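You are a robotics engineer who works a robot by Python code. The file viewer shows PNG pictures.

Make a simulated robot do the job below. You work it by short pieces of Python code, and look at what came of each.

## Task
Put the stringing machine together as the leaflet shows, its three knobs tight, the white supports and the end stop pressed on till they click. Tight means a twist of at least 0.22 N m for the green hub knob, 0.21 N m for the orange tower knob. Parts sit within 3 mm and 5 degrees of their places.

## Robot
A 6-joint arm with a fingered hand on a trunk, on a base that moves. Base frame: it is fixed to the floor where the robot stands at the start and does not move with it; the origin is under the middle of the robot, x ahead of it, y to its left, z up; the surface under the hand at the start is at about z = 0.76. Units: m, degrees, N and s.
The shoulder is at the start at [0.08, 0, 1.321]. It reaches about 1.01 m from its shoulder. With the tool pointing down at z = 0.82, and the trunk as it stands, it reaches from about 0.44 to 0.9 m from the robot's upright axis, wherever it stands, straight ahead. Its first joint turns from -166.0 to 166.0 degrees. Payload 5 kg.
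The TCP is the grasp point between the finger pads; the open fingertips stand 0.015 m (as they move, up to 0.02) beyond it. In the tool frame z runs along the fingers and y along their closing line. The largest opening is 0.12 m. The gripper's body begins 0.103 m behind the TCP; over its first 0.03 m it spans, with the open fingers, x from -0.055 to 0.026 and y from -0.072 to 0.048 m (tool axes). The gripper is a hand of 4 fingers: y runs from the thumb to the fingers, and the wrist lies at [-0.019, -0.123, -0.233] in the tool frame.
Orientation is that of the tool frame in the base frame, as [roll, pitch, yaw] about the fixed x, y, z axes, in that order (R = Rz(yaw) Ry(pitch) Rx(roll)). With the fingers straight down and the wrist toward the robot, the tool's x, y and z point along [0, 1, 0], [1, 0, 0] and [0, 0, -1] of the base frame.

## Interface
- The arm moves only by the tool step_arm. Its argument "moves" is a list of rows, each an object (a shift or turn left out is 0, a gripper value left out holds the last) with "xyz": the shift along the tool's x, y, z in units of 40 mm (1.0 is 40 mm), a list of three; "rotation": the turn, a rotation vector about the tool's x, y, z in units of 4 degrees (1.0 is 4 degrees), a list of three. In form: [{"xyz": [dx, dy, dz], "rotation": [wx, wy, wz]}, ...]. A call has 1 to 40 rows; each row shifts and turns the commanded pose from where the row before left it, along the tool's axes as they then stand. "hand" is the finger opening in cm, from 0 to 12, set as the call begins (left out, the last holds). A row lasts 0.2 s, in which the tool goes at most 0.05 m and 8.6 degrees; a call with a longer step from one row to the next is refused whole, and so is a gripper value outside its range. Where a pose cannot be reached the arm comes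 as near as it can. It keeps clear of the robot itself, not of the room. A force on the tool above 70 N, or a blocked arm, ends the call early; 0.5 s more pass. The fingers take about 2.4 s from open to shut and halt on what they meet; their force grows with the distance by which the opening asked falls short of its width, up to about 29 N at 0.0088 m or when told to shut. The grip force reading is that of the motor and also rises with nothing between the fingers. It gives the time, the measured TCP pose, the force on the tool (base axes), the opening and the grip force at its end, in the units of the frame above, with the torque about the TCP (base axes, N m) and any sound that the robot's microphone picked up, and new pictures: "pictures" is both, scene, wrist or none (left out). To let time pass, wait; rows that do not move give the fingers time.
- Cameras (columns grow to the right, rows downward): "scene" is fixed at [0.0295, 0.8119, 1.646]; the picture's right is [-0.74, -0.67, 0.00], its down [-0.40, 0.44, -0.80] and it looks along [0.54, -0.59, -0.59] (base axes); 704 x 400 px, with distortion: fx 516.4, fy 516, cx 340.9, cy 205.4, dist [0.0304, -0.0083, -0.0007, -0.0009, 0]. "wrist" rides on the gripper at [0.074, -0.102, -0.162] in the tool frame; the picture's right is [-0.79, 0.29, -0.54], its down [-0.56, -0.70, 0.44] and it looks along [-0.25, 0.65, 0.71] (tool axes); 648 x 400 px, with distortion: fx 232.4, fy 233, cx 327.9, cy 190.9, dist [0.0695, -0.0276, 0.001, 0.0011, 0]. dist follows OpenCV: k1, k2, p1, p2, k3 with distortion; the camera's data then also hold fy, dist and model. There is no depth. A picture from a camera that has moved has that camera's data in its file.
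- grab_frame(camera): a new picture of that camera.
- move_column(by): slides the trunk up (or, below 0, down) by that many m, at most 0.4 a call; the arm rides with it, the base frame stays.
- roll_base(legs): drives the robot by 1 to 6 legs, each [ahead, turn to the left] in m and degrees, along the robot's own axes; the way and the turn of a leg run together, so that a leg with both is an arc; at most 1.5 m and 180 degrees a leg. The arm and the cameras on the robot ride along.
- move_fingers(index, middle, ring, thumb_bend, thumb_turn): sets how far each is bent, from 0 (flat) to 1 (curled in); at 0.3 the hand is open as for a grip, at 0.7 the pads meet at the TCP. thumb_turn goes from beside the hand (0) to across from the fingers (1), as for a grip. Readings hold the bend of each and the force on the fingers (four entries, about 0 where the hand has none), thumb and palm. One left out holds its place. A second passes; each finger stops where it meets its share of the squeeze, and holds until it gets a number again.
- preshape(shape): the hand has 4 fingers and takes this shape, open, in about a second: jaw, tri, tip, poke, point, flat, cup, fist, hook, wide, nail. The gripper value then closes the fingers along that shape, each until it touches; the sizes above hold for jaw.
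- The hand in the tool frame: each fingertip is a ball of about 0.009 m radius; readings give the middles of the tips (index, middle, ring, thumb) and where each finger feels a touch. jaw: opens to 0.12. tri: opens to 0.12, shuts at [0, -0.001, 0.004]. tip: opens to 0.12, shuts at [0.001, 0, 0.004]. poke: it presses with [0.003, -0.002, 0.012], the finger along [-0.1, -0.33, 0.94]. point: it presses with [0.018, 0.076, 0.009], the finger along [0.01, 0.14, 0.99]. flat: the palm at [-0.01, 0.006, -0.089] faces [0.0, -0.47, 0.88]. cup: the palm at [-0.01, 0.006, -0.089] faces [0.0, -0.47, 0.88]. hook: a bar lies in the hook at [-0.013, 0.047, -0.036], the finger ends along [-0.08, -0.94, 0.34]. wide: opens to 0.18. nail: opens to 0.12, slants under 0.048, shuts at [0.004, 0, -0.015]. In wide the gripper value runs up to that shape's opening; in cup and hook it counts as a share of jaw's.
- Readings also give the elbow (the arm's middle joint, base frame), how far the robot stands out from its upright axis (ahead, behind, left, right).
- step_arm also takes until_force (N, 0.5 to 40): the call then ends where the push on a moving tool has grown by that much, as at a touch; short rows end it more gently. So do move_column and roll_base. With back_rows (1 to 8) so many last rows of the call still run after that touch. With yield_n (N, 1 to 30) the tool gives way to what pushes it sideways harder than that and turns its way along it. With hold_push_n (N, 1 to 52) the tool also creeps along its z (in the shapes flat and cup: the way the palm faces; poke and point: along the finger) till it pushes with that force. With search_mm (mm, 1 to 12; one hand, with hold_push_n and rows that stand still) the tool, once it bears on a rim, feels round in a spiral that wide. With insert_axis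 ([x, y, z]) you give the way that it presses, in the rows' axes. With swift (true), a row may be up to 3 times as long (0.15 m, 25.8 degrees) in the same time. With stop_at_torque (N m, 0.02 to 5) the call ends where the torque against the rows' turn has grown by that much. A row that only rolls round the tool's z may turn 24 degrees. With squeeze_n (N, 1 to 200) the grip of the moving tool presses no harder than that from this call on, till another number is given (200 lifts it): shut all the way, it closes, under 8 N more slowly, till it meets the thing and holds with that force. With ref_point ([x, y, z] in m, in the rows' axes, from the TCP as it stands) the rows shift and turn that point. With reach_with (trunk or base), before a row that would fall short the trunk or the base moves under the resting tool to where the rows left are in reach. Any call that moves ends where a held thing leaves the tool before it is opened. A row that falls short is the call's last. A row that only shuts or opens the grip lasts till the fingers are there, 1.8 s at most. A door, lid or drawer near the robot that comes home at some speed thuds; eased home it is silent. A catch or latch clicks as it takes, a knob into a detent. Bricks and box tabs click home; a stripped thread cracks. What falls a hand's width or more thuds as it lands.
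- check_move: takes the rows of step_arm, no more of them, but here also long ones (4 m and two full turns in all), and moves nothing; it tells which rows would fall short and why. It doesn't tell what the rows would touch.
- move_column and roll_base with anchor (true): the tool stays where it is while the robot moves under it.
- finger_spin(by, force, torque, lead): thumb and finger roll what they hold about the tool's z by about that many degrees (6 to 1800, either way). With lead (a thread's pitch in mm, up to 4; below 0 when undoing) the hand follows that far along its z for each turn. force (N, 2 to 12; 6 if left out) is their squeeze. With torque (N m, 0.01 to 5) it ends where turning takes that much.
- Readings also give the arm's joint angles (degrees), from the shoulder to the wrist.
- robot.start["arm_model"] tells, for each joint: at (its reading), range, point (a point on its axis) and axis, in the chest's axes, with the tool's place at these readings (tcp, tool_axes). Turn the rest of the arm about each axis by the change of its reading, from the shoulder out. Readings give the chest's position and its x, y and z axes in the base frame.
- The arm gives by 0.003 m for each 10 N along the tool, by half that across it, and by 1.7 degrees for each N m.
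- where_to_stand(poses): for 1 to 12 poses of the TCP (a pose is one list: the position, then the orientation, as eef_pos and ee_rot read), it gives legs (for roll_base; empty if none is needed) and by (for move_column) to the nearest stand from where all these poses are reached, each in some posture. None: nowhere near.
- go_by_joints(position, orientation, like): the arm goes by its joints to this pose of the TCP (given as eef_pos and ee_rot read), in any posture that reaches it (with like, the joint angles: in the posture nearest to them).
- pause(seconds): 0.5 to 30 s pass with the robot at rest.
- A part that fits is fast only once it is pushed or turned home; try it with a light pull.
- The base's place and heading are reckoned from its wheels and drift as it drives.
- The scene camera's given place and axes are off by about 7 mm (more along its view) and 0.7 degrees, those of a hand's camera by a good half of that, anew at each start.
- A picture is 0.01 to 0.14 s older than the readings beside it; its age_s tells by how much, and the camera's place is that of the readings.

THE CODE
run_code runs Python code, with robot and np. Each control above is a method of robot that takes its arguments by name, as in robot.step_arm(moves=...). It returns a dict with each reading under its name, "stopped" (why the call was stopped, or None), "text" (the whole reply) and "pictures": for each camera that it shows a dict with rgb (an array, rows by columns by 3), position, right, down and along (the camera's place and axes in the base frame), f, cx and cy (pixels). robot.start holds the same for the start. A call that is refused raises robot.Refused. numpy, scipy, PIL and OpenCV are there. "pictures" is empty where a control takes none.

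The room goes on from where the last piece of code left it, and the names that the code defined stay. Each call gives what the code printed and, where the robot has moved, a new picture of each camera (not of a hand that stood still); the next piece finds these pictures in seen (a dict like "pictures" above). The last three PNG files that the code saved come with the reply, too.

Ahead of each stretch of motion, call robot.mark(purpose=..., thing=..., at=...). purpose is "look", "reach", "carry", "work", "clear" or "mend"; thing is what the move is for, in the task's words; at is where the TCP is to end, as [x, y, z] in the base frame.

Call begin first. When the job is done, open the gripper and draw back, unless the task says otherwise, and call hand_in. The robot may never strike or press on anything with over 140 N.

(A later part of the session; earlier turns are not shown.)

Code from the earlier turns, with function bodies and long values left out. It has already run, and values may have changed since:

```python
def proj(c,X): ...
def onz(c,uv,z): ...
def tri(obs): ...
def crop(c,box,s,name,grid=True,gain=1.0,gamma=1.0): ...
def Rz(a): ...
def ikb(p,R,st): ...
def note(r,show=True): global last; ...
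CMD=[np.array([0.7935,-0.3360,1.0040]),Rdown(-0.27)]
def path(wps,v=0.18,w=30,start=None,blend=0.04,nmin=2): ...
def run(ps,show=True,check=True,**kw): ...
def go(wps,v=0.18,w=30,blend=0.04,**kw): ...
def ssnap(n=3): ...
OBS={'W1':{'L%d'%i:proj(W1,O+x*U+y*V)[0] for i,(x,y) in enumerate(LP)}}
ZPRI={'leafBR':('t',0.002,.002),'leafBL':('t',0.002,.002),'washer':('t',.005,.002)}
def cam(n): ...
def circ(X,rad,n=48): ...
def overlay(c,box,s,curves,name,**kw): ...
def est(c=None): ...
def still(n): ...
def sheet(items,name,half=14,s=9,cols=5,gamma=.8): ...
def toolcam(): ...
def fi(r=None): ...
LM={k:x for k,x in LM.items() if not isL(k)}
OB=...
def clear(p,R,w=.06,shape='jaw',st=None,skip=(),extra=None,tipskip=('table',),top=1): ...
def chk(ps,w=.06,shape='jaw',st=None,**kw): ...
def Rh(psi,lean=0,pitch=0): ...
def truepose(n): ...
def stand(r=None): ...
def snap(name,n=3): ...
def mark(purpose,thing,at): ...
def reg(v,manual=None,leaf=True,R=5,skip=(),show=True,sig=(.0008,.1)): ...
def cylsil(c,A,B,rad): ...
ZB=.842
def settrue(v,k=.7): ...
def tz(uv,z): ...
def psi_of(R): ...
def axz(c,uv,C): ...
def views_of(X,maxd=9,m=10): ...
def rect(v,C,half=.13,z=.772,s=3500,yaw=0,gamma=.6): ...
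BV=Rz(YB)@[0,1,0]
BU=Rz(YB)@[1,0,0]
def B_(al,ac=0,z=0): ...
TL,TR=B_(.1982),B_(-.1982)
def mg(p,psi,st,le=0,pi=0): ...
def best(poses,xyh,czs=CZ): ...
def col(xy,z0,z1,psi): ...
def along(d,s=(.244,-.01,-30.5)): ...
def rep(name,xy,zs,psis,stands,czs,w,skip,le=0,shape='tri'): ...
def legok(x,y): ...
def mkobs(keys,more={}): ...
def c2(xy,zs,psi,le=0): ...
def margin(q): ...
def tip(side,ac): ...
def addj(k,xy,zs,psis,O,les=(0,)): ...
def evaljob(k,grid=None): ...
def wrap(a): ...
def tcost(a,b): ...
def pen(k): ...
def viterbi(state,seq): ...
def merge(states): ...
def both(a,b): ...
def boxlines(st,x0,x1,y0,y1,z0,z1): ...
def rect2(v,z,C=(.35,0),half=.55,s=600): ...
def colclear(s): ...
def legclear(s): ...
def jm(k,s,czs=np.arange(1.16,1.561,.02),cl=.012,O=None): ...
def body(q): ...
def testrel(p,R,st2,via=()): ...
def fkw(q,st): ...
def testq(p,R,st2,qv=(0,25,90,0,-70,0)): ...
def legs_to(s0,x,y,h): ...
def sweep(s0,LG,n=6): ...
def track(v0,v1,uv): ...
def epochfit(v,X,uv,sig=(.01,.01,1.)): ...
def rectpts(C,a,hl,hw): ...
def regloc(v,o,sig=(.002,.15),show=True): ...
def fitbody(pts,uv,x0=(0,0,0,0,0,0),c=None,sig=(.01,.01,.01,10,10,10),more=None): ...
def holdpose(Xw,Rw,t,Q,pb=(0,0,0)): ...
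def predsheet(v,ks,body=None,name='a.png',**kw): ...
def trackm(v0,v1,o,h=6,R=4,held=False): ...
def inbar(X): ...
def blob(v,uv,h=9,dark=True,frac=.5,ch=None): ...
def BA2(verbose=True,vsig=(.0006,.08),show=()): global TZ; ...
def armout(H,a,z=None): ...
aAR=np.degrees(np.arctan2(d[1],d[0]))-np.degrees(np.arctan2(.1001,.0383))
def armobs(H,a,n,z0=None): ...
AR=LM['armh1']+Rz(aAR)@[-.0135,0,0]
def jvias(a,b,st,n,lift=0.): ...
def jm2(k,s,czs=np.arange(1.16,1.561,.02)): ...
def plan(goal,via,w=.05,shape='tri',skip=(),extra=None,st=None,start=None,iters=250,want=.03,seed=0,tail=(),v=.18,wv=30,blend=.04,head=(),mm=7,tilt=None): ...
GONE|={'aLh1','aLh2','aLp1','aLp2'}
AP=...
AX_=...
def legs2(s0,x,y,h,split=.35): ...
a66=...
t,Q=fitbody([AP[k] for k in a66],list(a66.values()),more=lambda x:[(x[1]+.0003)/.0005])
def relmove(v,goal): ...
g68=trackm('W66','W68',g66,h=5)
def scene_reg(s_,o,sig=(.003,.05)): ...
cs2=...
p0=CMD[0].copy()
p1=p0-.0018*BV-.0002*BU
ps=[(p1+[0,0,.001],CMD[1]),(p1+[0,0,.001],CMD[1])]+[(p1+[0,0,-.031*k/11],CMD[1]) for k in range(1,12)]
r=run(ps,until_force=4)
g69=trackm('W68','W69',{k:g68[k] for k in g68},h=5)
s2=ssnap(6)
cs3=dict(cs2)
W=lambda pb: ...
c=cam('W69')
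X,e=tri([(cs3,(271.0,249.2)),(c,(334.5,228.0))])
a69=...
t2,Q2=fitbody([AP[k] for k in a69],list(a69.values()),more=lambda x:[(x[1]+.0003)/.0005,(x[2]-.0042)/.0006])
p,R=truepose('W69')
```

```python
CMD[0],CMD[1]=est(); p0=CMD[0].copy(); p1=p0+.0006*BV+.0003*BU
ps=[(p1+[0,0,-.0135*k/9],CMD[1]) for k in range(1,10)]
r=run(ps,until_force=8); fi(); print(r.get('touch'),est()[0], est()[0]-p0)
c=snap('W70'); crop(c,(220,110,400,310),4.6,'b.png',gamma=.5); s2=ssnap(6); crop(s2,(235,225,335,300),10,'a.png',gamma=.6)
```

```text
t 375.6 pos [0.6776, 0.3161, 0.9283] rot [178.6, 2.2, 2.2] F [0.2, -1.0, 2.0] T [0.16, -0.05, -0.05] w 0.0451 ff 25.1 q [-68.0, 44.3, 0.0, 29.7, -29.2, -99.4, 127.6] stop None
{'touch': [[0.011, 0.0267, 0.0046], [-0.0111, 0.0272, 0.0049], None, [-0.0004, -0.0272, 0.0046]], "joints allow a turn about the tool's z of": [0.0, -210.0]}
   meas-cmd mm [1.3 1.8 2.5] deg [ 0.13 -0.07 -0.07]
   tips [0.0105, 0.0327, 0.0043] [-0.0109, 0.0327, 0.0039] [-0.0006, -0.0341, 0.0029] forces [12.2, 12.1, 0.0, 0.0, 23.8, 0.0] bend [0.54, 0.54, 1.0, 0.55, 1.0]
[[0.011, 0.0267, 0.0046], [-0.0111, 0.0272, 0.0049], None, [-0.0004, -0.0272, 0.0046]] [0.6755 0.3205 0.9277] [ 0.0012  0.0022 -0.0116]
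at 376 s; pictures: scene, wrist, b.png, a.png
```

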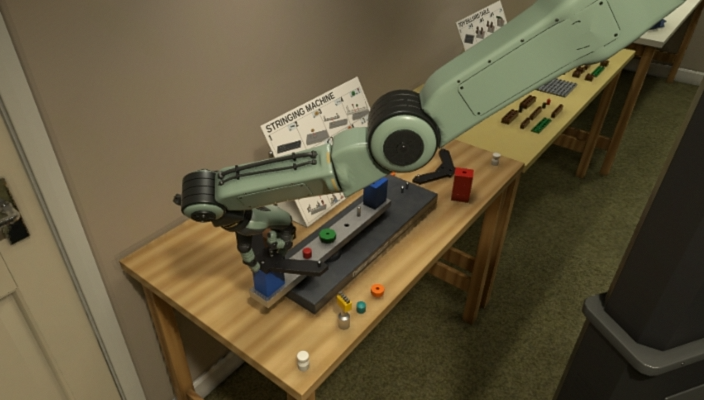

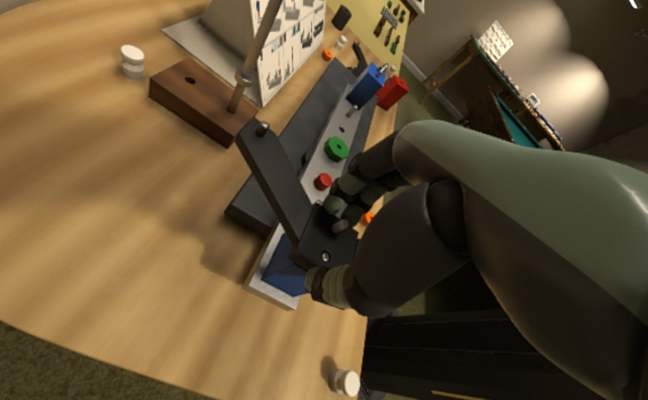

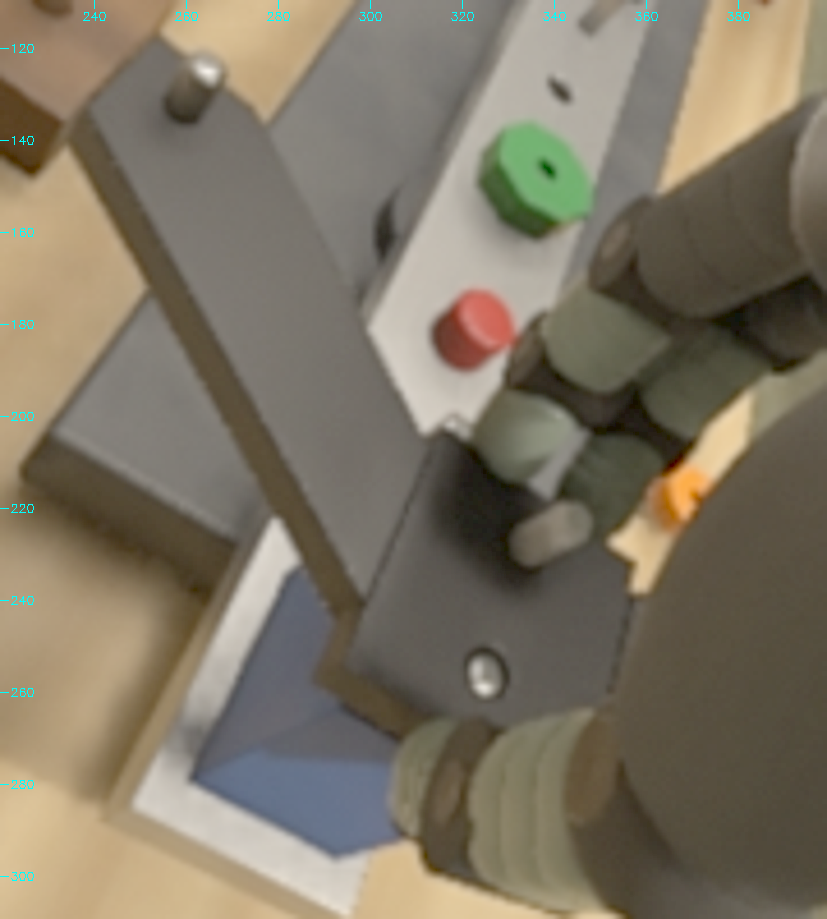

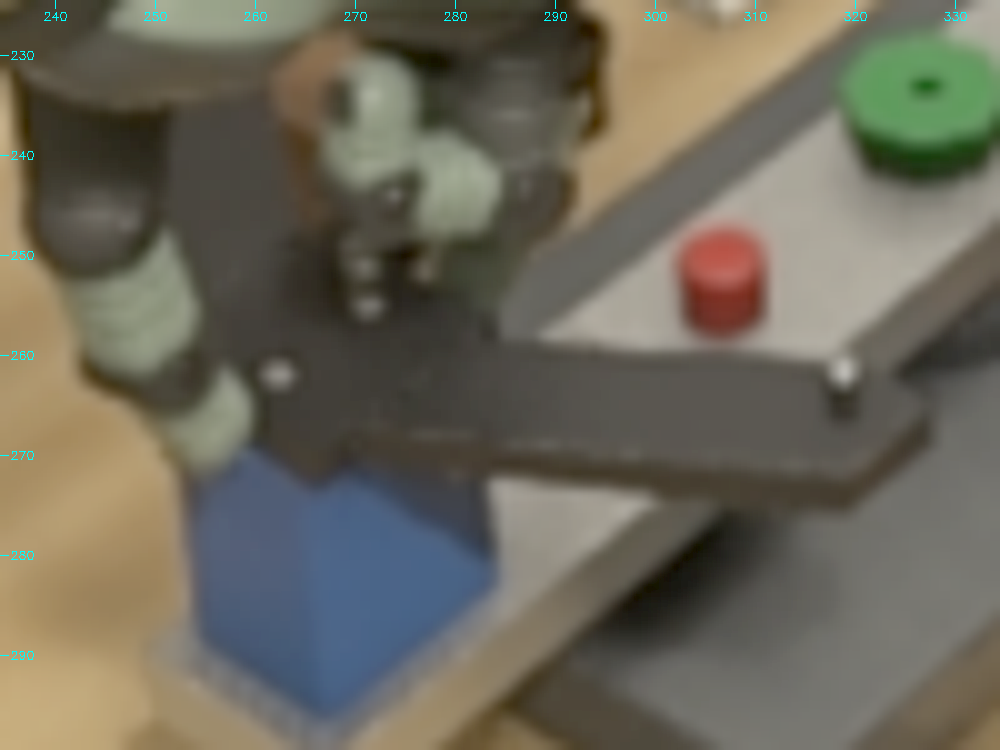

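```python
OB.update(armobs(B_(.1845,0,.9232),-86.7,'mL')); s=stand(); print(s)
for cz in(1.22,1.26,1.3,1.32,1.34,1.36): print(cz,[(round(m),c) for c,m in [clear([AR[0],AR[1],z],Rh(aAR),.066,'tri',(*s[:3],cz),skip=('armR0','armR1','armR2','table')) for z in(.774,.83)]])
print([round(mg([TR[0],TR[1],z],93.3,(*s[:3],1.555))) for z in(.927,.965,.99)])
```

```text
(0.10093319103520529, 0.09301459180645451, -29.200024081814924, 1.5542)
1.22 [(33, (0.038, 'wB', 'fing')), (27, (0.056, 'wB', 'tip'))]
1.26 [(26, (0.038, 'wB', 'fing')), (32, (0.056, 'wB', 'tip'))]
1.3 [(14, (0.038, 'wB', 'fing')), (29, (0.056, 'wB', 'tip'))]
1.32 [(-99, (0.038, 'wB', 'fing')), (25, (0.056, 'wB', 'tip'))]
1.34 [(-99, (0.038, 'wB', 'fing')), (20, (0.056, 'wB', 'tip'))]
1.36 [(-99, (0.038, 'wB', 'fing')), (13, (0.056, 'wB', 'tip'))]
[17, 10, 6]
at 376 s; pictures: none, as the robot has not moved
```

```python
CMD[0],CMD[1]=est()
a=(CMD[0]+[0,0,.045],Rh(-85)); b=(np.array([AR[0],AR[1],1.088]),Rh(aAR))
ps=path([a,(np.array([.69,.12,1.02]),Rh(-55)),(np.array([.72,-.2,1.07]),Rh(-15)),b],v=.22,w=35); chk(ps[2:],.066,'tri'); print([round(margin(ikb(p,R,s))) for p,R in ps])
mark('clear','black V arm',a[0])
r=run(still(3),hand=6.7); fi()
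mark('reach','black V arm',[AR[0],AR[1],.775])
r=run(ps); c=snap('W71'); reg('W71'); crop(c,(0,0,648,400),2,'a.png')
c=cam('W71'); overlay(c,(170,230,330,360),6,[armout(LM['armh1'],aAR)],'b.png',gamma=.6); print(truepose('W71')[0],CMD[0])
```

```text
rows 20 min joint margin 5 at 0 [(0.032, 'biL', 'tip', 0), (0.033, 'mL2', 'tip', 0), (0.036, 'mL1', 'tip', 0), (0.072, 'mL0', 'tip', 2)]
[13, 8, 5, 6, 9, 12, 16, 20, 25, 28, 31, 33, 34, 34, 34, 33, 33, 33, 33, 34, 34, 30]
t 378.2 pos [0.679, 0.3166, 0.9289] rot [178.6, 2.2, 2.3] F [0.1, 1.3, 0.0] T [0.03, -0.01, -0.05] w 0.0673 ff 0.1 q [-68.0, 44.5, 0.0, 29.5, -29.2, -99.3, 127.6] stop None
{'mean force': [-0.13, -0.09, 0.06], "joints allow a turn about the tool's z of": [0.0, -210.0]}
   meas-cmd mm [1.8 0.7 1.2] deg [ 0.03 -0.03  0.08]
   tips [0.0105, 0.0422, 0.0042] [-0.0112, 0.0429, 0.0044] [0.0006, -0.0444, 0.0031] forces [0.0, 0.0, 0.0, 0.1, 0.1, 0.0] bend [0.48, 0.47, 0.95, 0.48, 1.0]
t 383.4 pos [0.7035, -0.4543, 1.0885] rot [179.9, 0.0, 99.6] F [-0.4, -0.7, 0.1] T [0.01, -0.02, 0.0] w 0.0673 ff 0.0 q [23.5, 51.3, 0.0, 43.9, 33.1, -78.1, -64.3] stop None
{"joints allow a turn about the tool's z of": [130.0, -10.0]}
   meas-cmd mm [-0.3  1.   0.5] deg [ 0.02 -0.1   0.17]
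reg W71 ['baseBR', 'leafBL', 'leafBR', 'leafTR', 'or1', 'redhole', 'rodfoot', 'wB', 'blkFR'] 0 rms 0.66 corr mm [ 0.9 -1.4 -0.1] [-0.1  -0.09  0.31]
[ 0.7037 -0.4507  1.0887] [ 0.702  -0.4507  1.088 ]
at 383 s; pictures: scene, wrist, a.png, b.png
```

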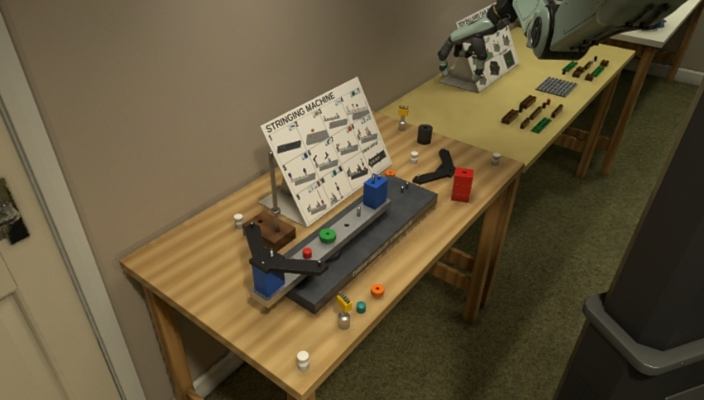

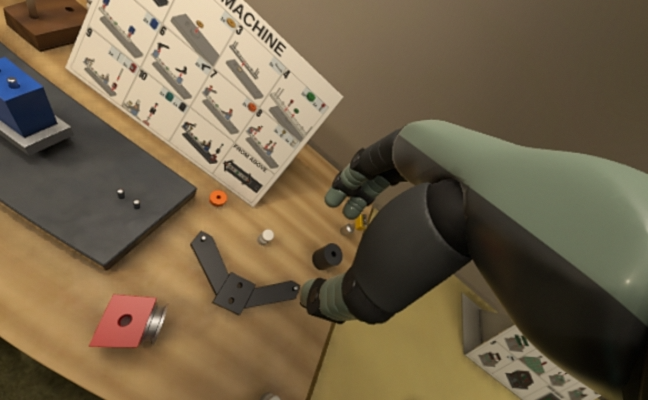

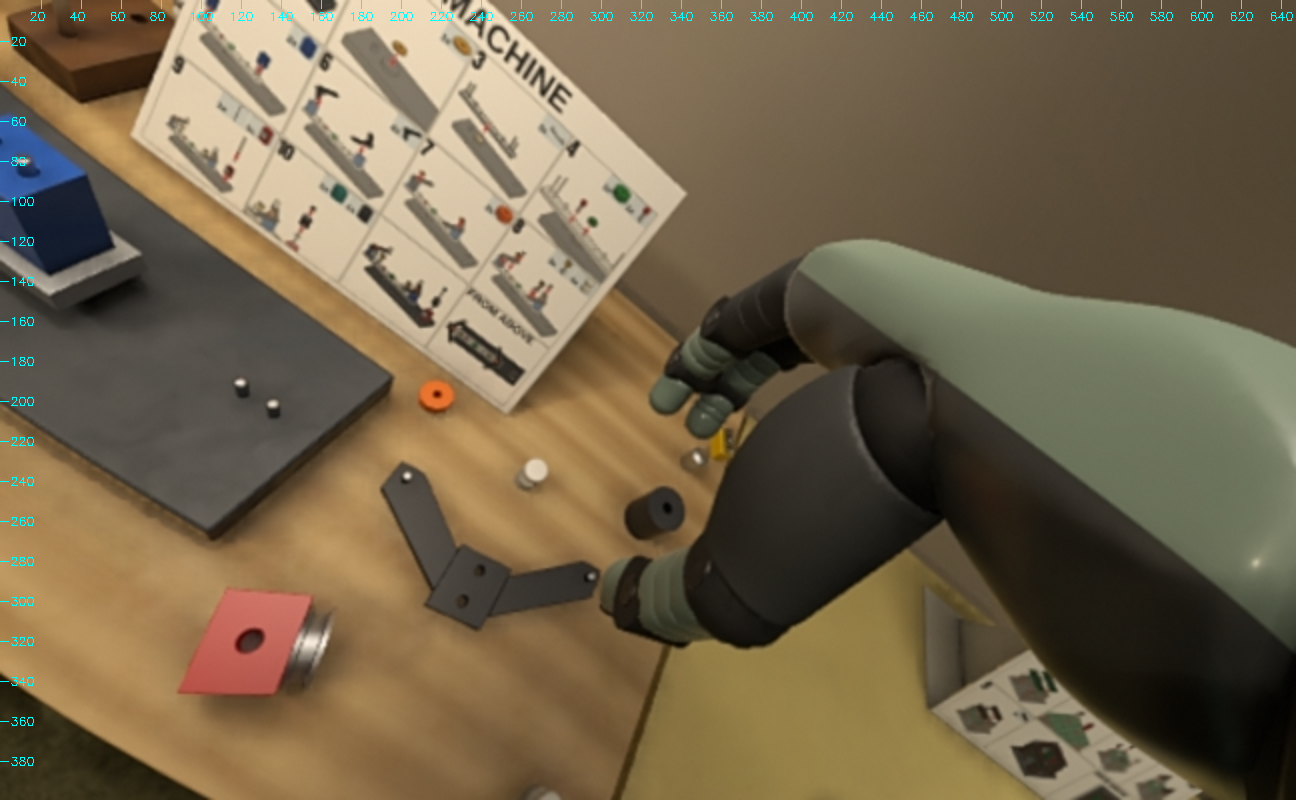

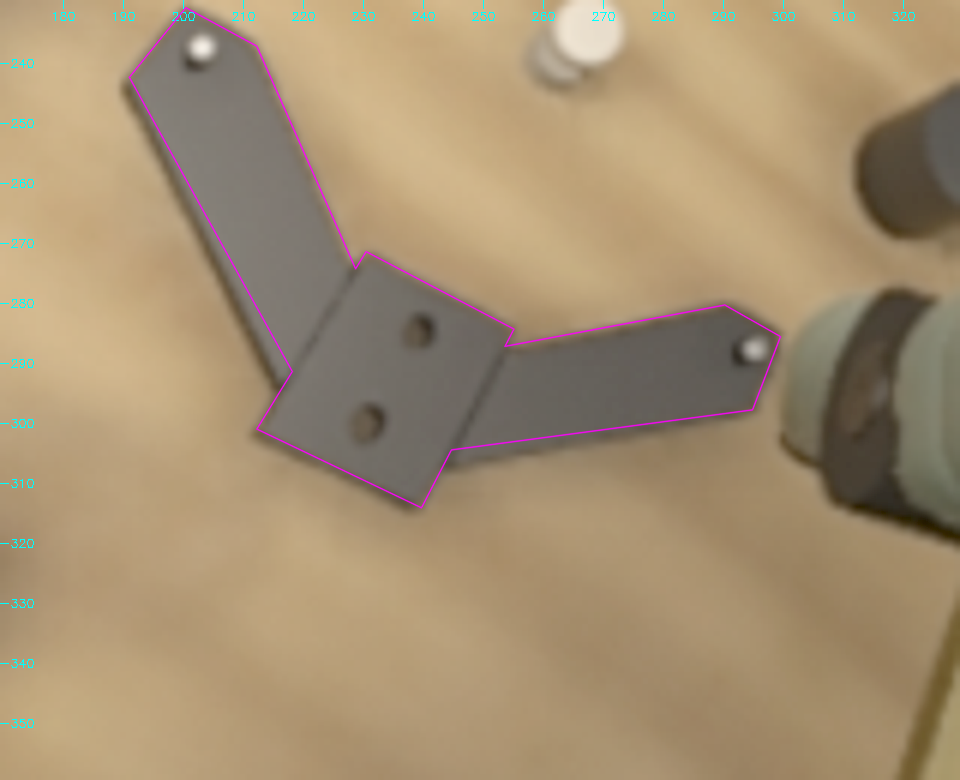

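```python
OBS['W71'].update({'armh1':blob('W71',(239,284.5),5),'armpin':(203,237.2),'pinA':(119.8,191.3),'pinB':(136.3,202.2),'wtop':blob('W71',(333,253.3),5)})
for k in('twLt','twLh'): ZPRI[k]=('a',.9112,.0005)
for k in('twLb','twLb2','twLb3','bcBL'): ZPRI[k]=('a',.8418,.0005)
r=note(robot.move_column(by=-.265)); c=snap('W72'); BA2(False,show=('W64','W65','W66','W68','W69','W71','armh1','twLb','twLb2','twLb3','bcBL','bcFL','gTop','pinA','pinB')); TC=toolcam(); reg('W72')
AR=LM['armh1']+Rz(aAR)@[-.0135,0,0]; c=cam('W72'); print(truepose('W72')[0],est()[0],AR)
overlay(c,(200,130,400,320),5,[armout(LM['armh1'],aAR),circ(LM['armh1'],.0045),circ(LM['armpin'],.003)],'b.png',gamma=.6)
```

```text
t 387.0 pos [0.7056, -0.4549, 0.8249] rot [-180.0, 0.0, 99.6] F [0.0, -0.2, -0.6] T [-0.03, 0.0, 0.0] w 0.0673 ff 0.1 q [23.5, 51.3, 0.0, 43.9, 33.0, -78.1, -64.3] stop None
he mm [-3.  -1.6  4.4] deg [-0.62 -0.26  0.34] sd [0.3 0.3 0.3] [0.04 0.03 0.03] {0: [-7.27, -1.53, -0.23], 2: [4.84, -0.32, -0.06], 3: [0.48, 1.81, 0.16], 4: [1.07, 0.78, 0.06], 5: [4.69, 0.22, 0.09], 6: [-1.81, 4.51, 0.24]}
W64 5 rms 0.32 [] [ 0.8 -0.1 -0.1] [-0.04 -0.04  0.1 ]
W65 5 rms 0.26 [] [-0.1 -0.1 -0.4] [ 0.02 -0.01 -0.04]
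W66 9 rms 0.24 [] [-0.1 -0.2  0.3] [-0.02 -0.02  0.02]
W68 8 rms 0.34 [] [ 0.   0.1 -0.4] [ 0.01  0.01 -0.02]
W69 7 rms 0.56 [] [ 0.4 -0.  -0.4] [ 0.01 -0.02 -0.04]
W71 14 rms 0.51 [] [-0.  -0.4  0.1] [-0.07  0.    0.05]
  armh1 [ 0.7156 -0.4487  0.7721] moved [ 0.3 -0.2 -0.1] sd [0.6 0.9 1.4]
  bcBL [0.6991 0.3573 0.8418] moved [-1.1  0.5  0. ] sd [0.7 0.6 0.5]
  bcFL [0.6439 0.3531 0.8421] moved [-0.9 -0.4  0.1] sd [0.7 0.5 0.4]
  gTop [0.6861 0.1207 0.8613] moved [-0.6 -0.9  1.4] sd [0.5 0.4 0.4]
  pinA [ 0.7063 -0.2144  0.8203] moved [ 0.2 -0.3 -0.6] sd [0.4 0.4 0.7]
  pinB [ 0.708  -0.2407  0.8203] moved [ 0.2 -0.3 -0.7] sd [0.4 0.4 0.7]
  twLb [0.6905 0.3472 0.8418] moved [-2.4  0.8  0. ] sd [0.7 0.6 0.5]
  twLb2 [0.651  0.3444 0.8418] moved [-2.2  0.2  0. ] sd [0.7 0.6 0.5]
  twLb3 [0.6938 0.2944 0.8418] moved [-2.2  0.8 -0. ] sd [0.7 0.6 0.5]
reg W72 ['leafBR', 'or1', 'pinA', 'pinB', 'redhole'] 0 rms 0.31 corr mm [-1.7 -0.7  1.1] [ 0.01 -0.02  0.04]
[ 0.7026 -0.4505  0.825 ] [ 0.7047 -0.4502  0.8242] [ 0.7023 -0.4509  0.7721]
at 387 s; pictures: scene, wrist, b.png
```

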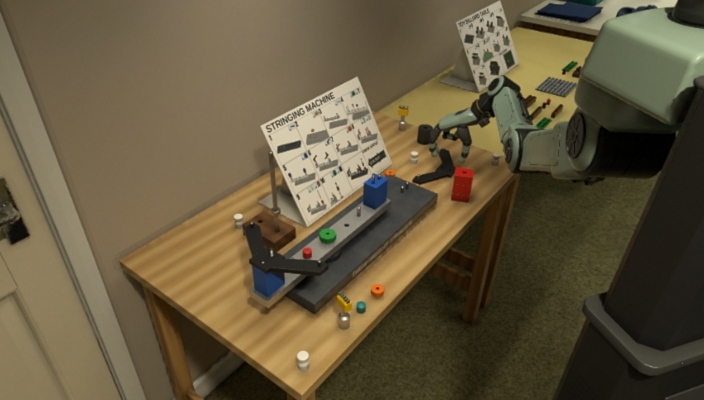

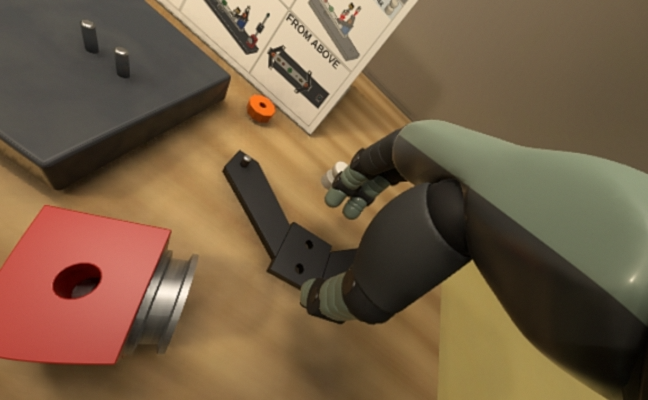

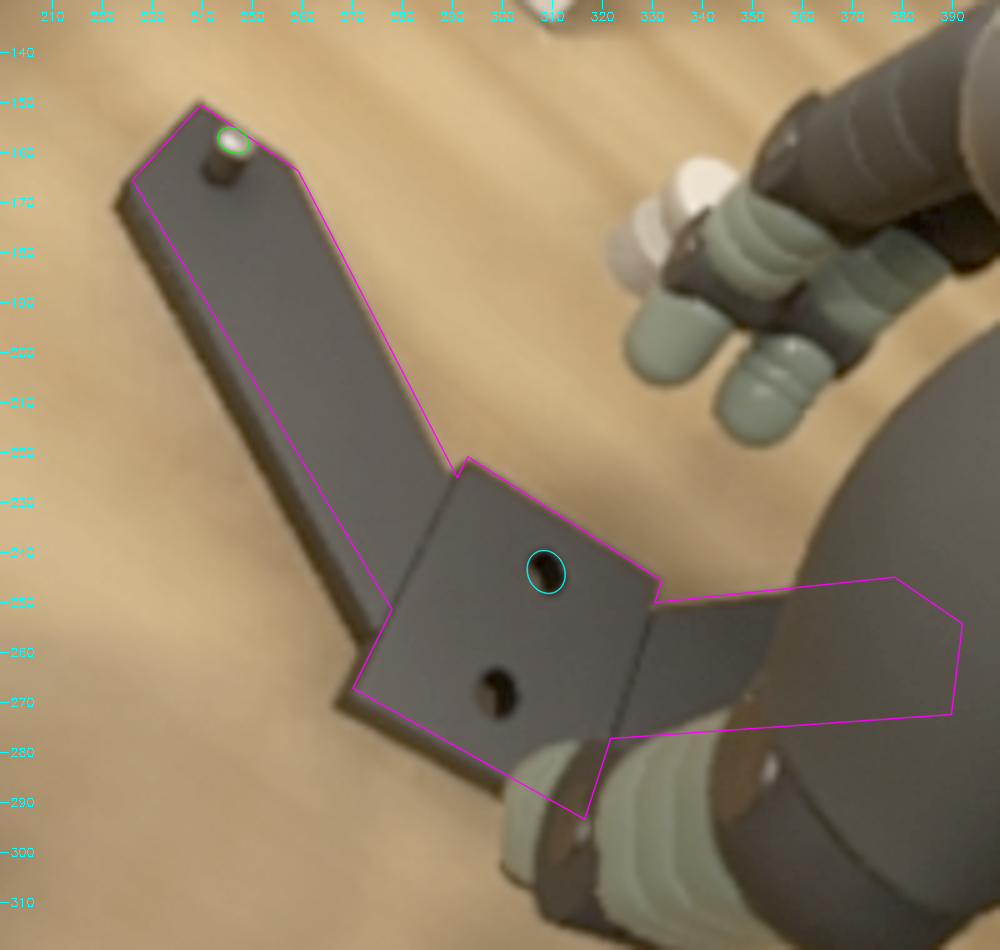

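```python
settrue('W72',.8)
r=go([(np.array([AR[0],AR[1],.781]),Rh(aAR))],v=.08,hand=6.2)
ps=[(np.array([AR[0],AR[1],.781-.0015*k]),Rh(aAR)) for k in range(1,8)]
r=run(ps,until_force=2.5); fi(); print(r.get('touch'),est()[0])
r=note(robot.step_arm(moves=[{}]*6,hand=3.8,squeeze_n=26,hold_push_n=3)); fi(); print(r.get('touch'),est()[0])
c=snap('W73'); crop(c,(220,110,400,310),4.6,'b.png',gamma=.5)
```

```text
t 388.5 pos [0.7025, -0.4561, 0.7799] rot [-179.7, -0.1, 99.3] F [0.4, -0.1, -1.3] T [-0.01, -0.01, 0.03] w 0.0613 ff 0.1 q [23.5, 52.9, 0.0, 33.4, 34.0, -70.7, -69.0] stop None
{"joints allow a turn about the tool's z of": [130.0, 0.0]}
   meas-cmd mm [ 0.1 -0.9 -1.1] deg [0.05 0.31 0.11]
t 390.2 pos [0.7049, -0.4564, 0.7755] rot [-179.8, 0.0, 99.3] F [0.4, -0.3, 1.0] T [0.01, -0.02, 0.01] w 0.0613 ff 0.1 q [23.5, 53.1, 0.0, 32.1, 34.3, -69.6, -69.7] stop stopped in row 6: the force on the tool changed by as much as was asked; the commanded pose now lies on the row's line, as far along as the tool got
{'touch': [[0.0157, 0.0422, 0.0144], None, None, None], "joints allow a turn about the tool's z of": [120.0, 0.0], 'stopped in row 6': "the force on the tool changed by as much as was asked; the commanded pose now lies on the row's line, as far along as the tool got"}
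   tips [0.0106, 0.041, 0.0052] [-0.0113, 0.0406, 0.0039] [0.0004, -0.0411, 0.0035] forces [0.7, 0.0, 0.0, 0.0, 0.1, 0.0] bend [0.49, 0.5, 0.95, 0.5, 1.0]
[[0.0157, 0.0422, 0.0144], None, None, None] [ 0.7042 -0.4516  0.7748]
t 392.8 pos [0.7052, -0.4566, 0.7754] rot [-179.9, 0.0, 99.3] F [1.2, 2.1, 2.9] T [0.04, -0.09, 0.03] w 0.0467 ff 25.7 q [23.5, 53.3, 0.0, 31.6, 34.5, -69.5, -69.9] stop None
   tips [0.011, 0.0323, 0.0046] [-0.0124, 0.0331, 0.0042] [0.0002, -0.0328, 0.0025] forces [13.8, 13.1, 0.1, 0.0, 24.4, 0.1] bend [0.54, 0.54, 1.0, 0.55, 1.0]
[[0.0111, 0.0295, 0.0064], [-0.0115, 0.027, 0.0047], None, [0.0001, -0.0268, 0.004]] [ 0.7045 -0.4518  0.7747]
at 393 s; pictures: scene, wrist, b.png
```

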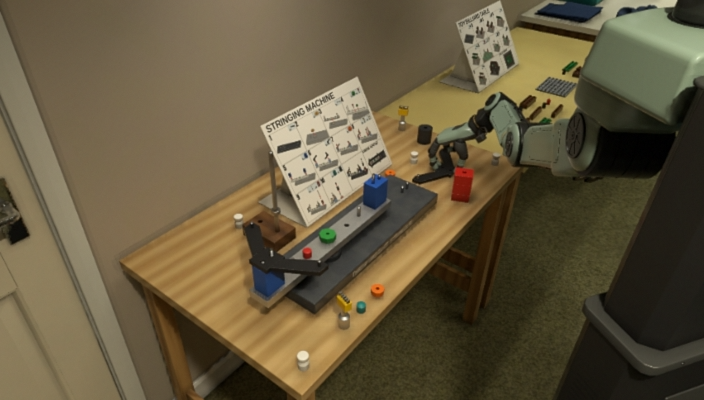

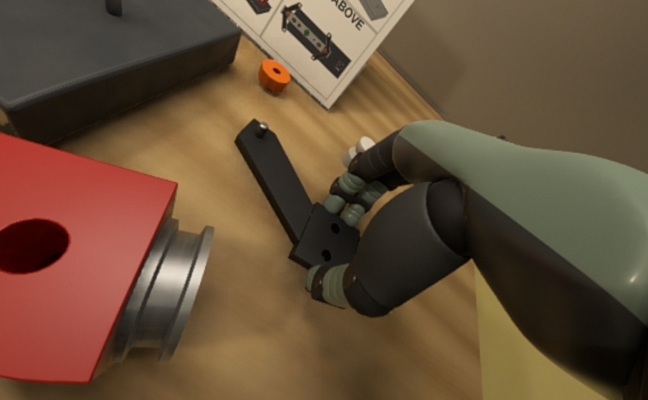

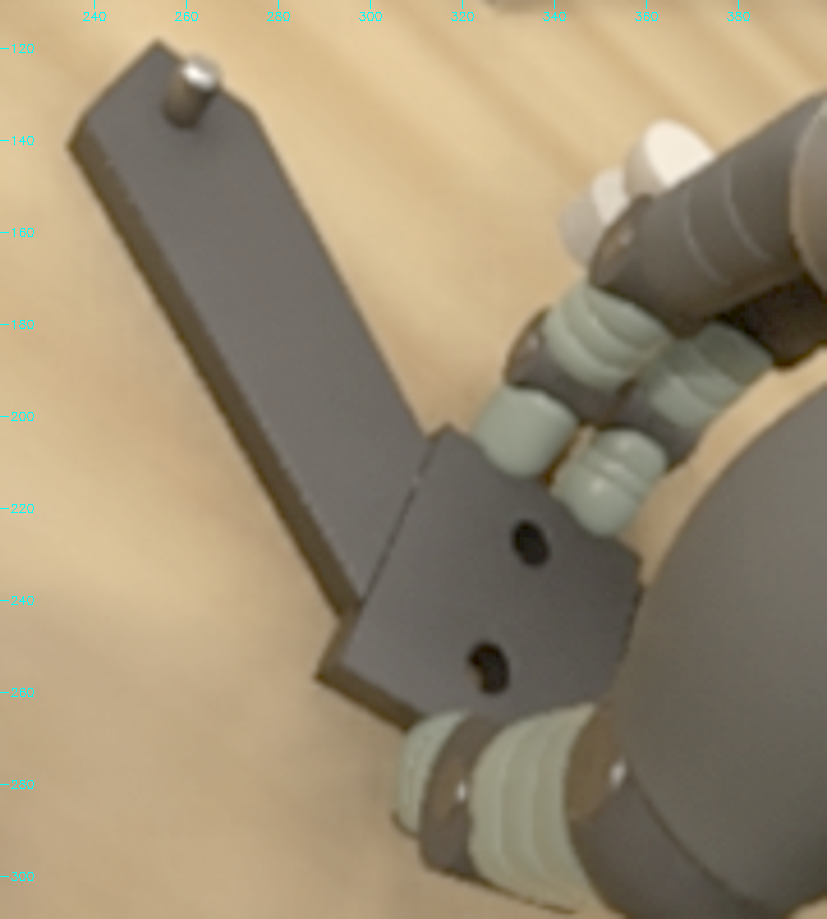

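```python
GONE|={'armh1','armpin'}; [OB.pop(k,None) for k in('armR0','armR1','armR2')]
reg('W73'); p73,R73=truepose('W73'); print(p73)
a73={'hi':blob('W73',(334.8,227.3),7),'ho':(325.2,254.3),'pin':(262.6,125.3),'c1':(316,201.3),'c2':(293.3,253.7),'c2b':(287.6,256.8),'c3':(358.8,231),'t1':(253,117.6),'t2':(237,134.8),'t2b':(233.8,141)}
sheet([('W73',k,uv) for k,uv in a73.items()],'a.png',half=10,s=12,cols=5,gamma=.5)
mark('carry','black V arm',[TR[0],TR[1],.927])
r=note(robot.move_column(by=round(1.556-stand()[3],3))); fi(); print(r.get('touch'),stand())
c=snap('W74'); a74=trackm('W73','W74',a73,held=True,h=4); print({k:(v-a73[k]).round(1).tolist() for k,v in a74.items()})
crop(c,(220,110,400,310),4.6,'b.png',gamma=.5); CMD[0],CMD[1]=est(); s=stand()
g=(np.array([TR[0],TR[1],.966]),Rh(93.3))
ps=plan(g,[([.71,-.30,1.02],Rh(40)),([.70,-.15,.985],Rh(75))],w=.05,shape='tri',extra=AX_,iters=150,v=.15,wv=28,skip=('biR','boR','twR'),tilt=0,tail=[(g[0]+[0,-.02,.008],Rh(89))]); chk(ps,.05,'tri',extra=AX_)
```

```text
reg W73 ['leafBR', 'or1'] 0 rms 0.61 corr mm [-0.   0.3  0.2] [-0.   -0.03  0.03]
[ 0.7042 -0.4512  0.7745]
t 396.7 pos [0.7052, -0.4567, 1.0396] rot [-179.6, 0.0, 99.3] F [0.2, 0.9, -3.0] T [-0.04, 0.08, 0.03] w 0.0459 ff 25.6 q [23.5, 53.3, 0.0, 31.6, 34.2, -69.4, -69.8] stop None
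   tips [0.011, 0.0323, 0.0046] [-0.0124, 0.0331, 0.0042] [-0.0008, -0.0335, 0.0029] forces [11.3, 13.5, 0.0, 0.1, 24.8, 0.0] bend [0.54, 0.54, 1.0, 0.55, 1.0]
[[0.0114, 0.0269, 0.0049], [-0.0118, 0.0273, 0.0038], None, [-0.0002, -0.0276, 0.0034]] (0.10091206360834981, 0.08904887380354011, -28.94996296553437, 1.5551)
{'hi': [0.0, 0.2], 'ho': [0.8, 0.0], 'pin': [-1.5, 1.0], 'c1': [-0.2, 0.8], 'c2': [1.2, 1.0], 'c2b': [1.0, 1.0], 'c3': [0.0, -0.2], 't1': [-1.2, 0.8], 't2': [-1.0, 1.0], 't2b': [-1.0, 0.5]}
rows 18 min joint margin 10 at 16 [(0.089, 'bsR', 'held', 17), (0.098, 'bar', 'held', 17), (0.11, 'leaflet', 'held', 16), (0.129, 'prop2', 'held', 12)]
via [([0.701, -0.342, 1.019], 32, 0), ([0.699, -0.161, 0.986], 73, 0)] len 0.38
rows 18 min joint margin 10 at 16 [(0.004, 'biR', 'held', 17), (0.02, 'boR', 'held', 17), (0.028, 'twR', 'held', 17), (0.156, 'red', 'held', 4)]
at 397 s; pictures: scene, wrist, a.png, b.png
```

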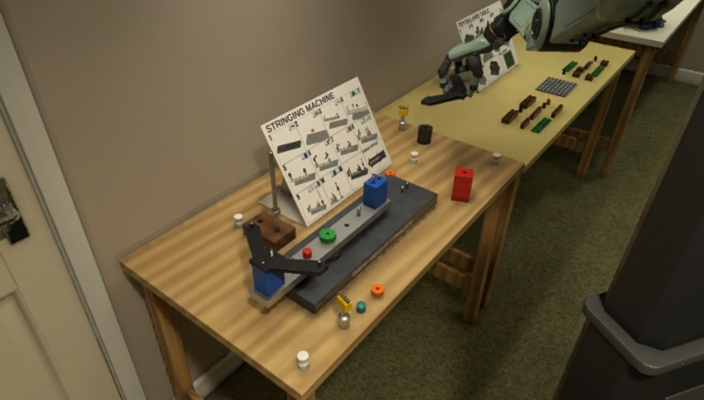

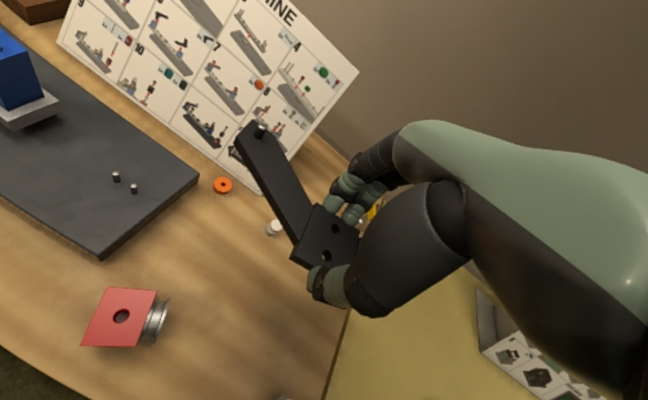

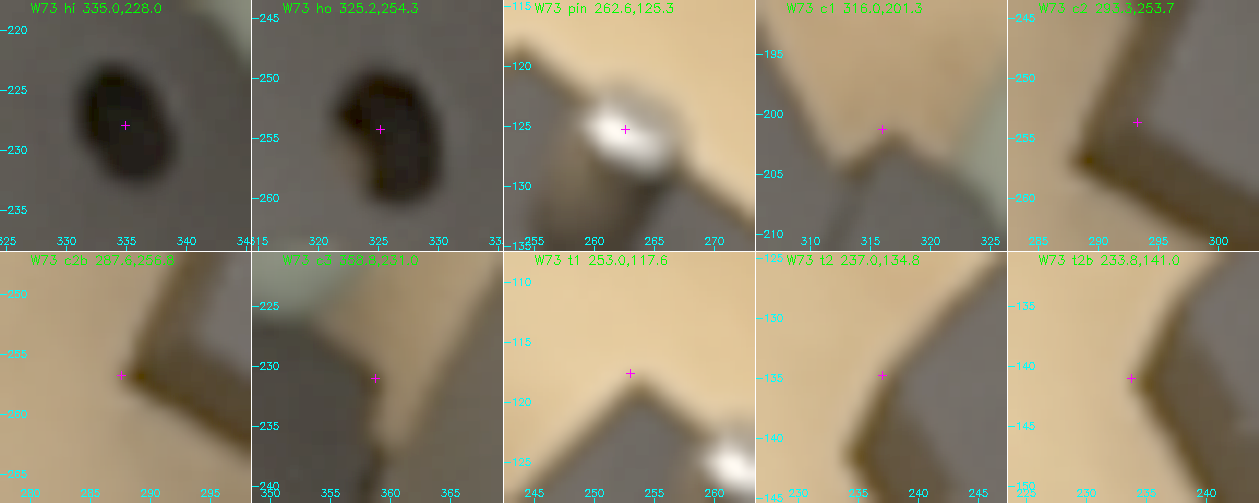

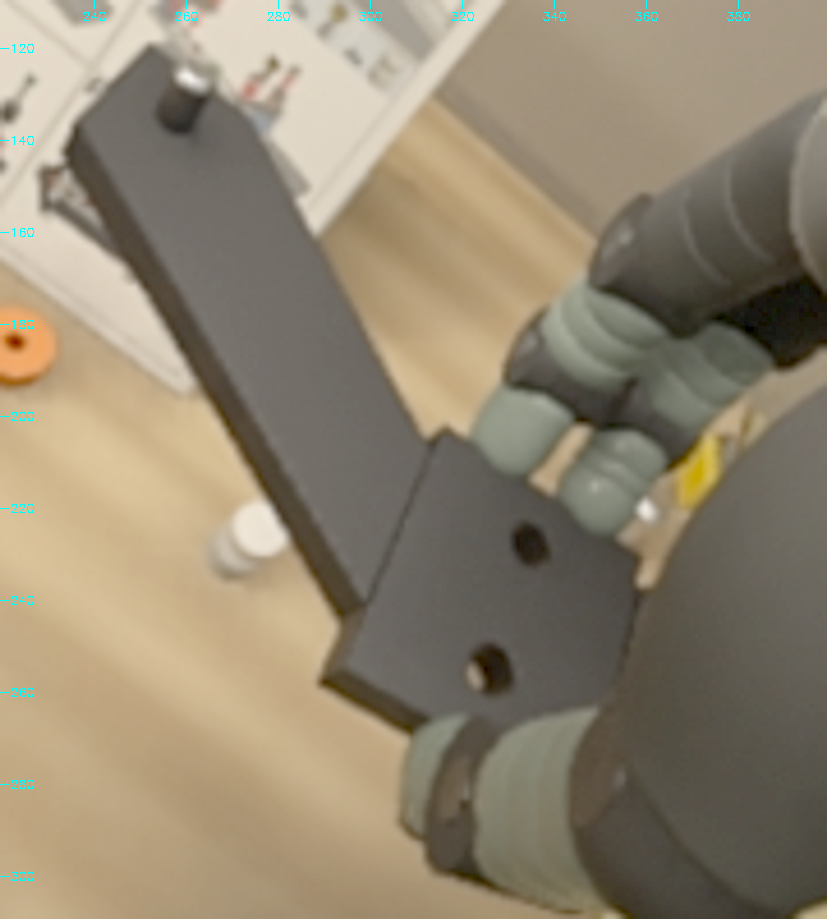

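```python
reg('W74'); s_before=ssnap(6)
r=run(ps); fi(); print(r.get('touch'))
c=snap('W75'); reg('W75'); crop(c,(0,0,648,400),2,'a.png'); c=cam('W75'); cur=[rectpts(B_(-.1982,0,.9112),93.3,.0265,.02),rectpts(B_(-.1982,0,.8418),93.3,.0265,.02)]
for al,h in((-.1845,.098),(-.2119,.0807)): cur+=cylsil(c,B_(al,0,.9112),B_(al,0,ZB+h),.004)
overlay(c,(230,190,380,330),6.5,cur,'b.png',gamma=.6)
s2=ssnap(6); crop(s2,(330,140,430,215),10,'c.png',gamma=.6)
```

```text
reg W74 ['baseBR', 'leafBL', 'leafTR', 'or1', 'pinA', 'pinB', 'redhole'] 0 rms 0.69 corr mm [-0.3  0.2 -0.3] [-0.02  0.12  0.01]
t 400.9 pos [0.7002, -0.0801, 0.9666] rot [179.8, 0.3, -177.2] F [-0.3, -1.1, -2.9] T [-0.05, -0.03, 0.0] w 0.0455 ff 24.2 q [-4.6, 35.4, 0.0, 53.5, 33.8, -105.0, -113.3] stop None
{'touch': [[0.0102, 0.0275, 0.0053], [-0.0112, 0.0264, 0.0038], None, [0.0007, -0.0267, 0.0031]], "joints allow a turn about the tool's z of": [270.0, -40.0]}
   meas-cmd mm [1.1 1.1 0.6] deg [ 0.22 -0.29 -0.25]
   tips [0.011, 0.0323, 0.0046] [-0.0098, 0.0322, 0.0044] [0.0003, -0.0345, 0.0024] forces [11.0, 12.4, 0.1, 0.1, 23.6, 0.1] bend [0.54, 0.54, 1.0, 0.55, 1.0]
[[0.0102, 0.0275, 0.0053], [-0.0112, 0.0264, 0.0038], None, [0.0007, -0.0267, 0.0031]]
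no landmarks
at 401 s; pictures: scene, wrist, a.png, b.png, c.png
```

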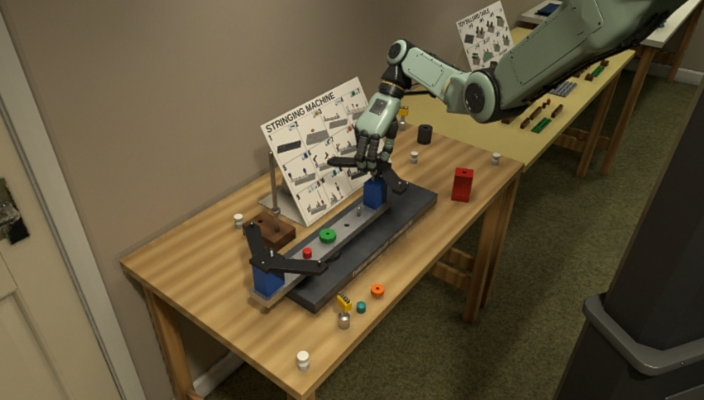

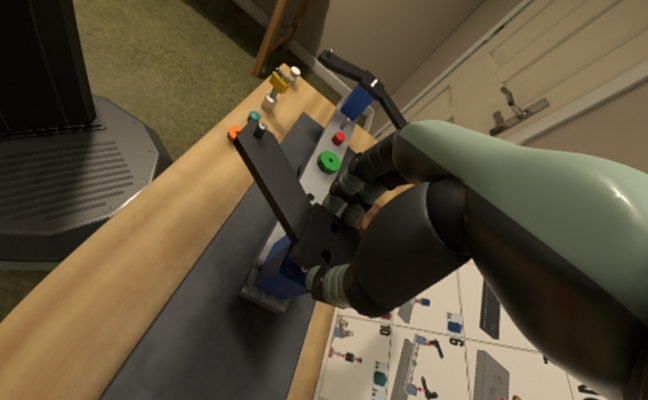

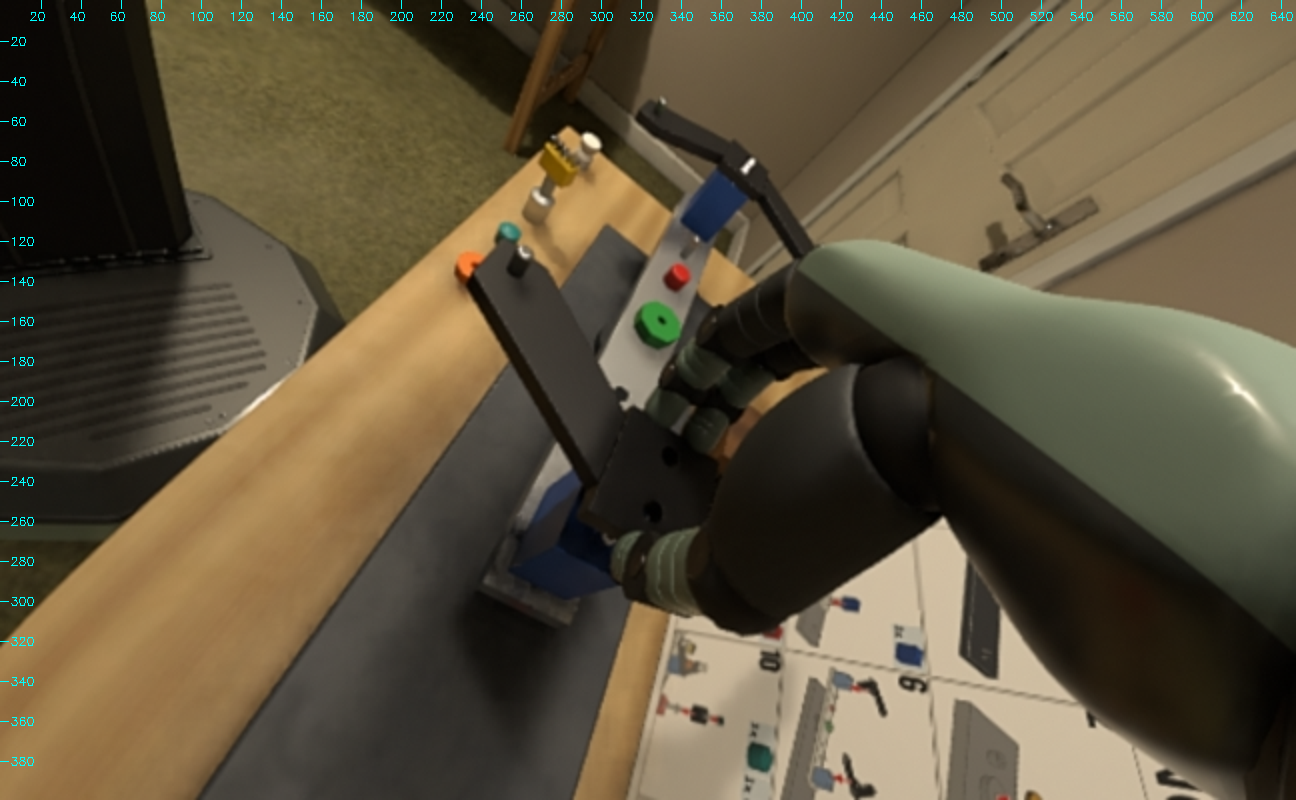

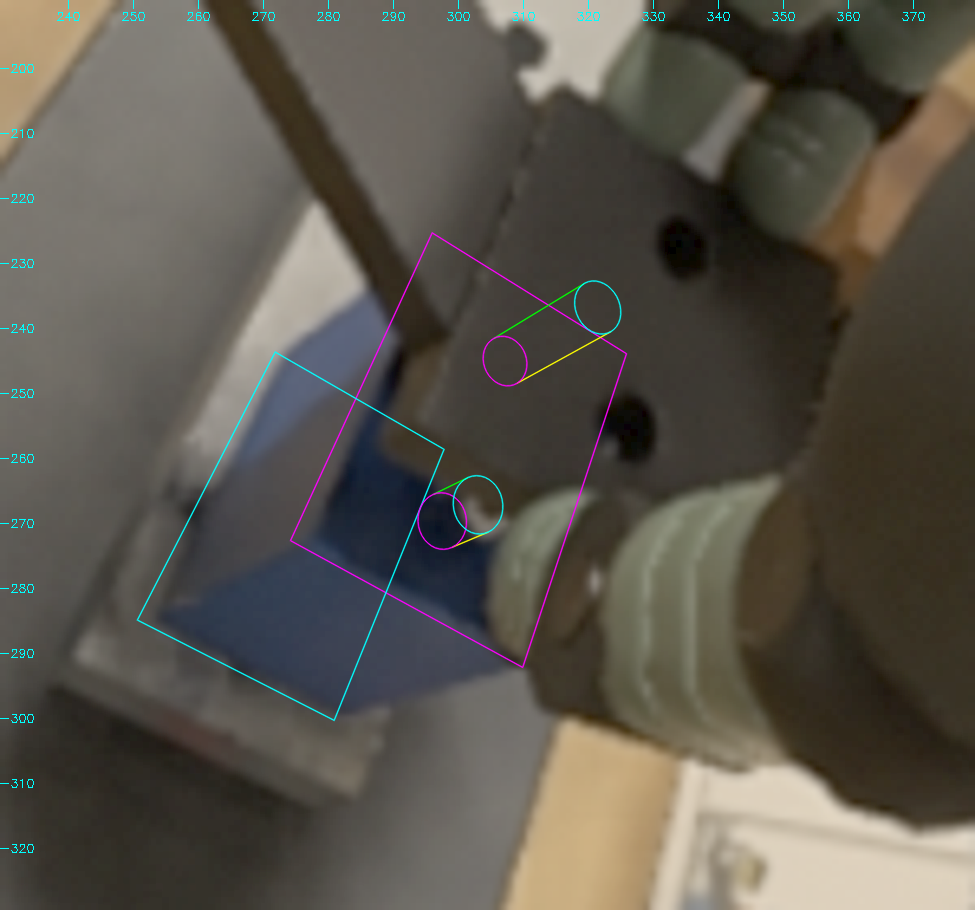

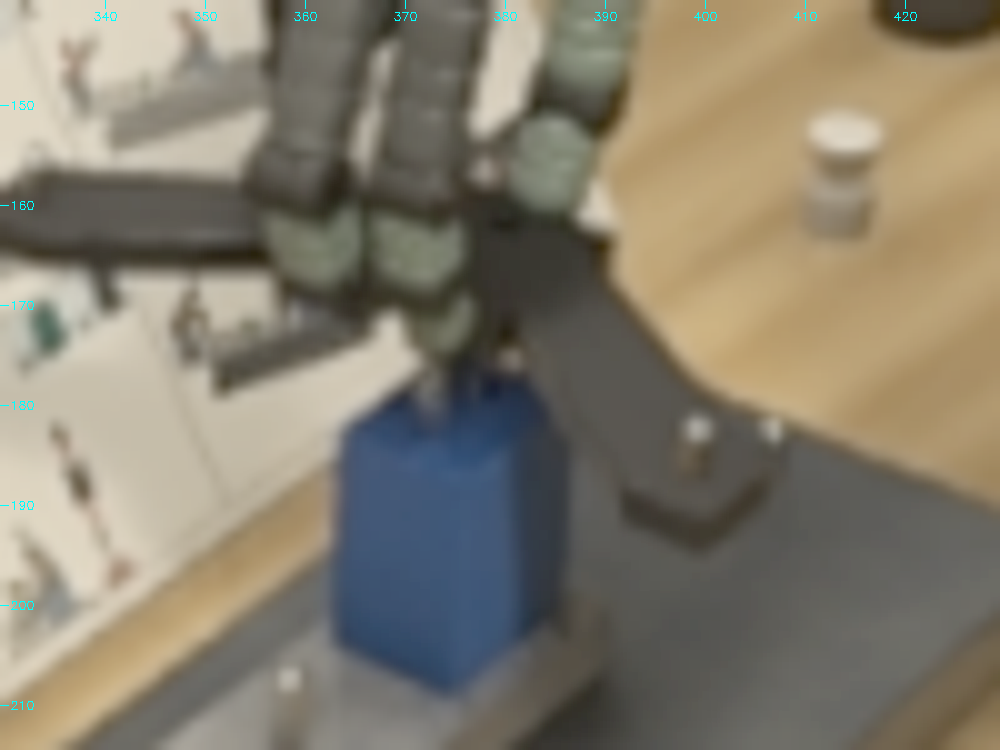

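```python
g75={'t':(277.3,272.3),'b':(253,283.7),'b2':(283.5,299.3),'b3':(274,242.7),'h':(300,269),'cB':(241,290),'cF':(285,309.5)}
a75={'hi':blob('W75',(334.5,227.3),7),'ho':(326,255.2),'pin':(262,126),'c1':(316,202),'c2':(295,254.5),'c2b':(288,258.3),'c3':(358.5,231),'t1':(252.5,118.5),'t2':(236.5,135.5)}
sheet([('W75',k,uv) for k,uv in {**g75,**a75}.items()],'a.png',half=11,s=9.5,cols=6,gamma=.45)
g70={'t':(293,265),'b':(260.7,278.2),'b2':(293,296),'b3':(281.5,234.8),'cB':(247.7,284.3),'cF':(295.3,308.2)}
a70={'ho':(325.2,256),'pin':(264,125),'c1':(316,202.7),'c2':(294.3,254.7),'c2b':(287.3,257.7),'t1':(254,117.3),'t2':(238,134.5)}
sheet([('W70',k,uv) for k,uv in {**g70,**a70}.items()],'b.png',half=11,s=9.5,cols=6,gamma=.45)
```

```text
at 401 s; pictures: a.png, b.png
```

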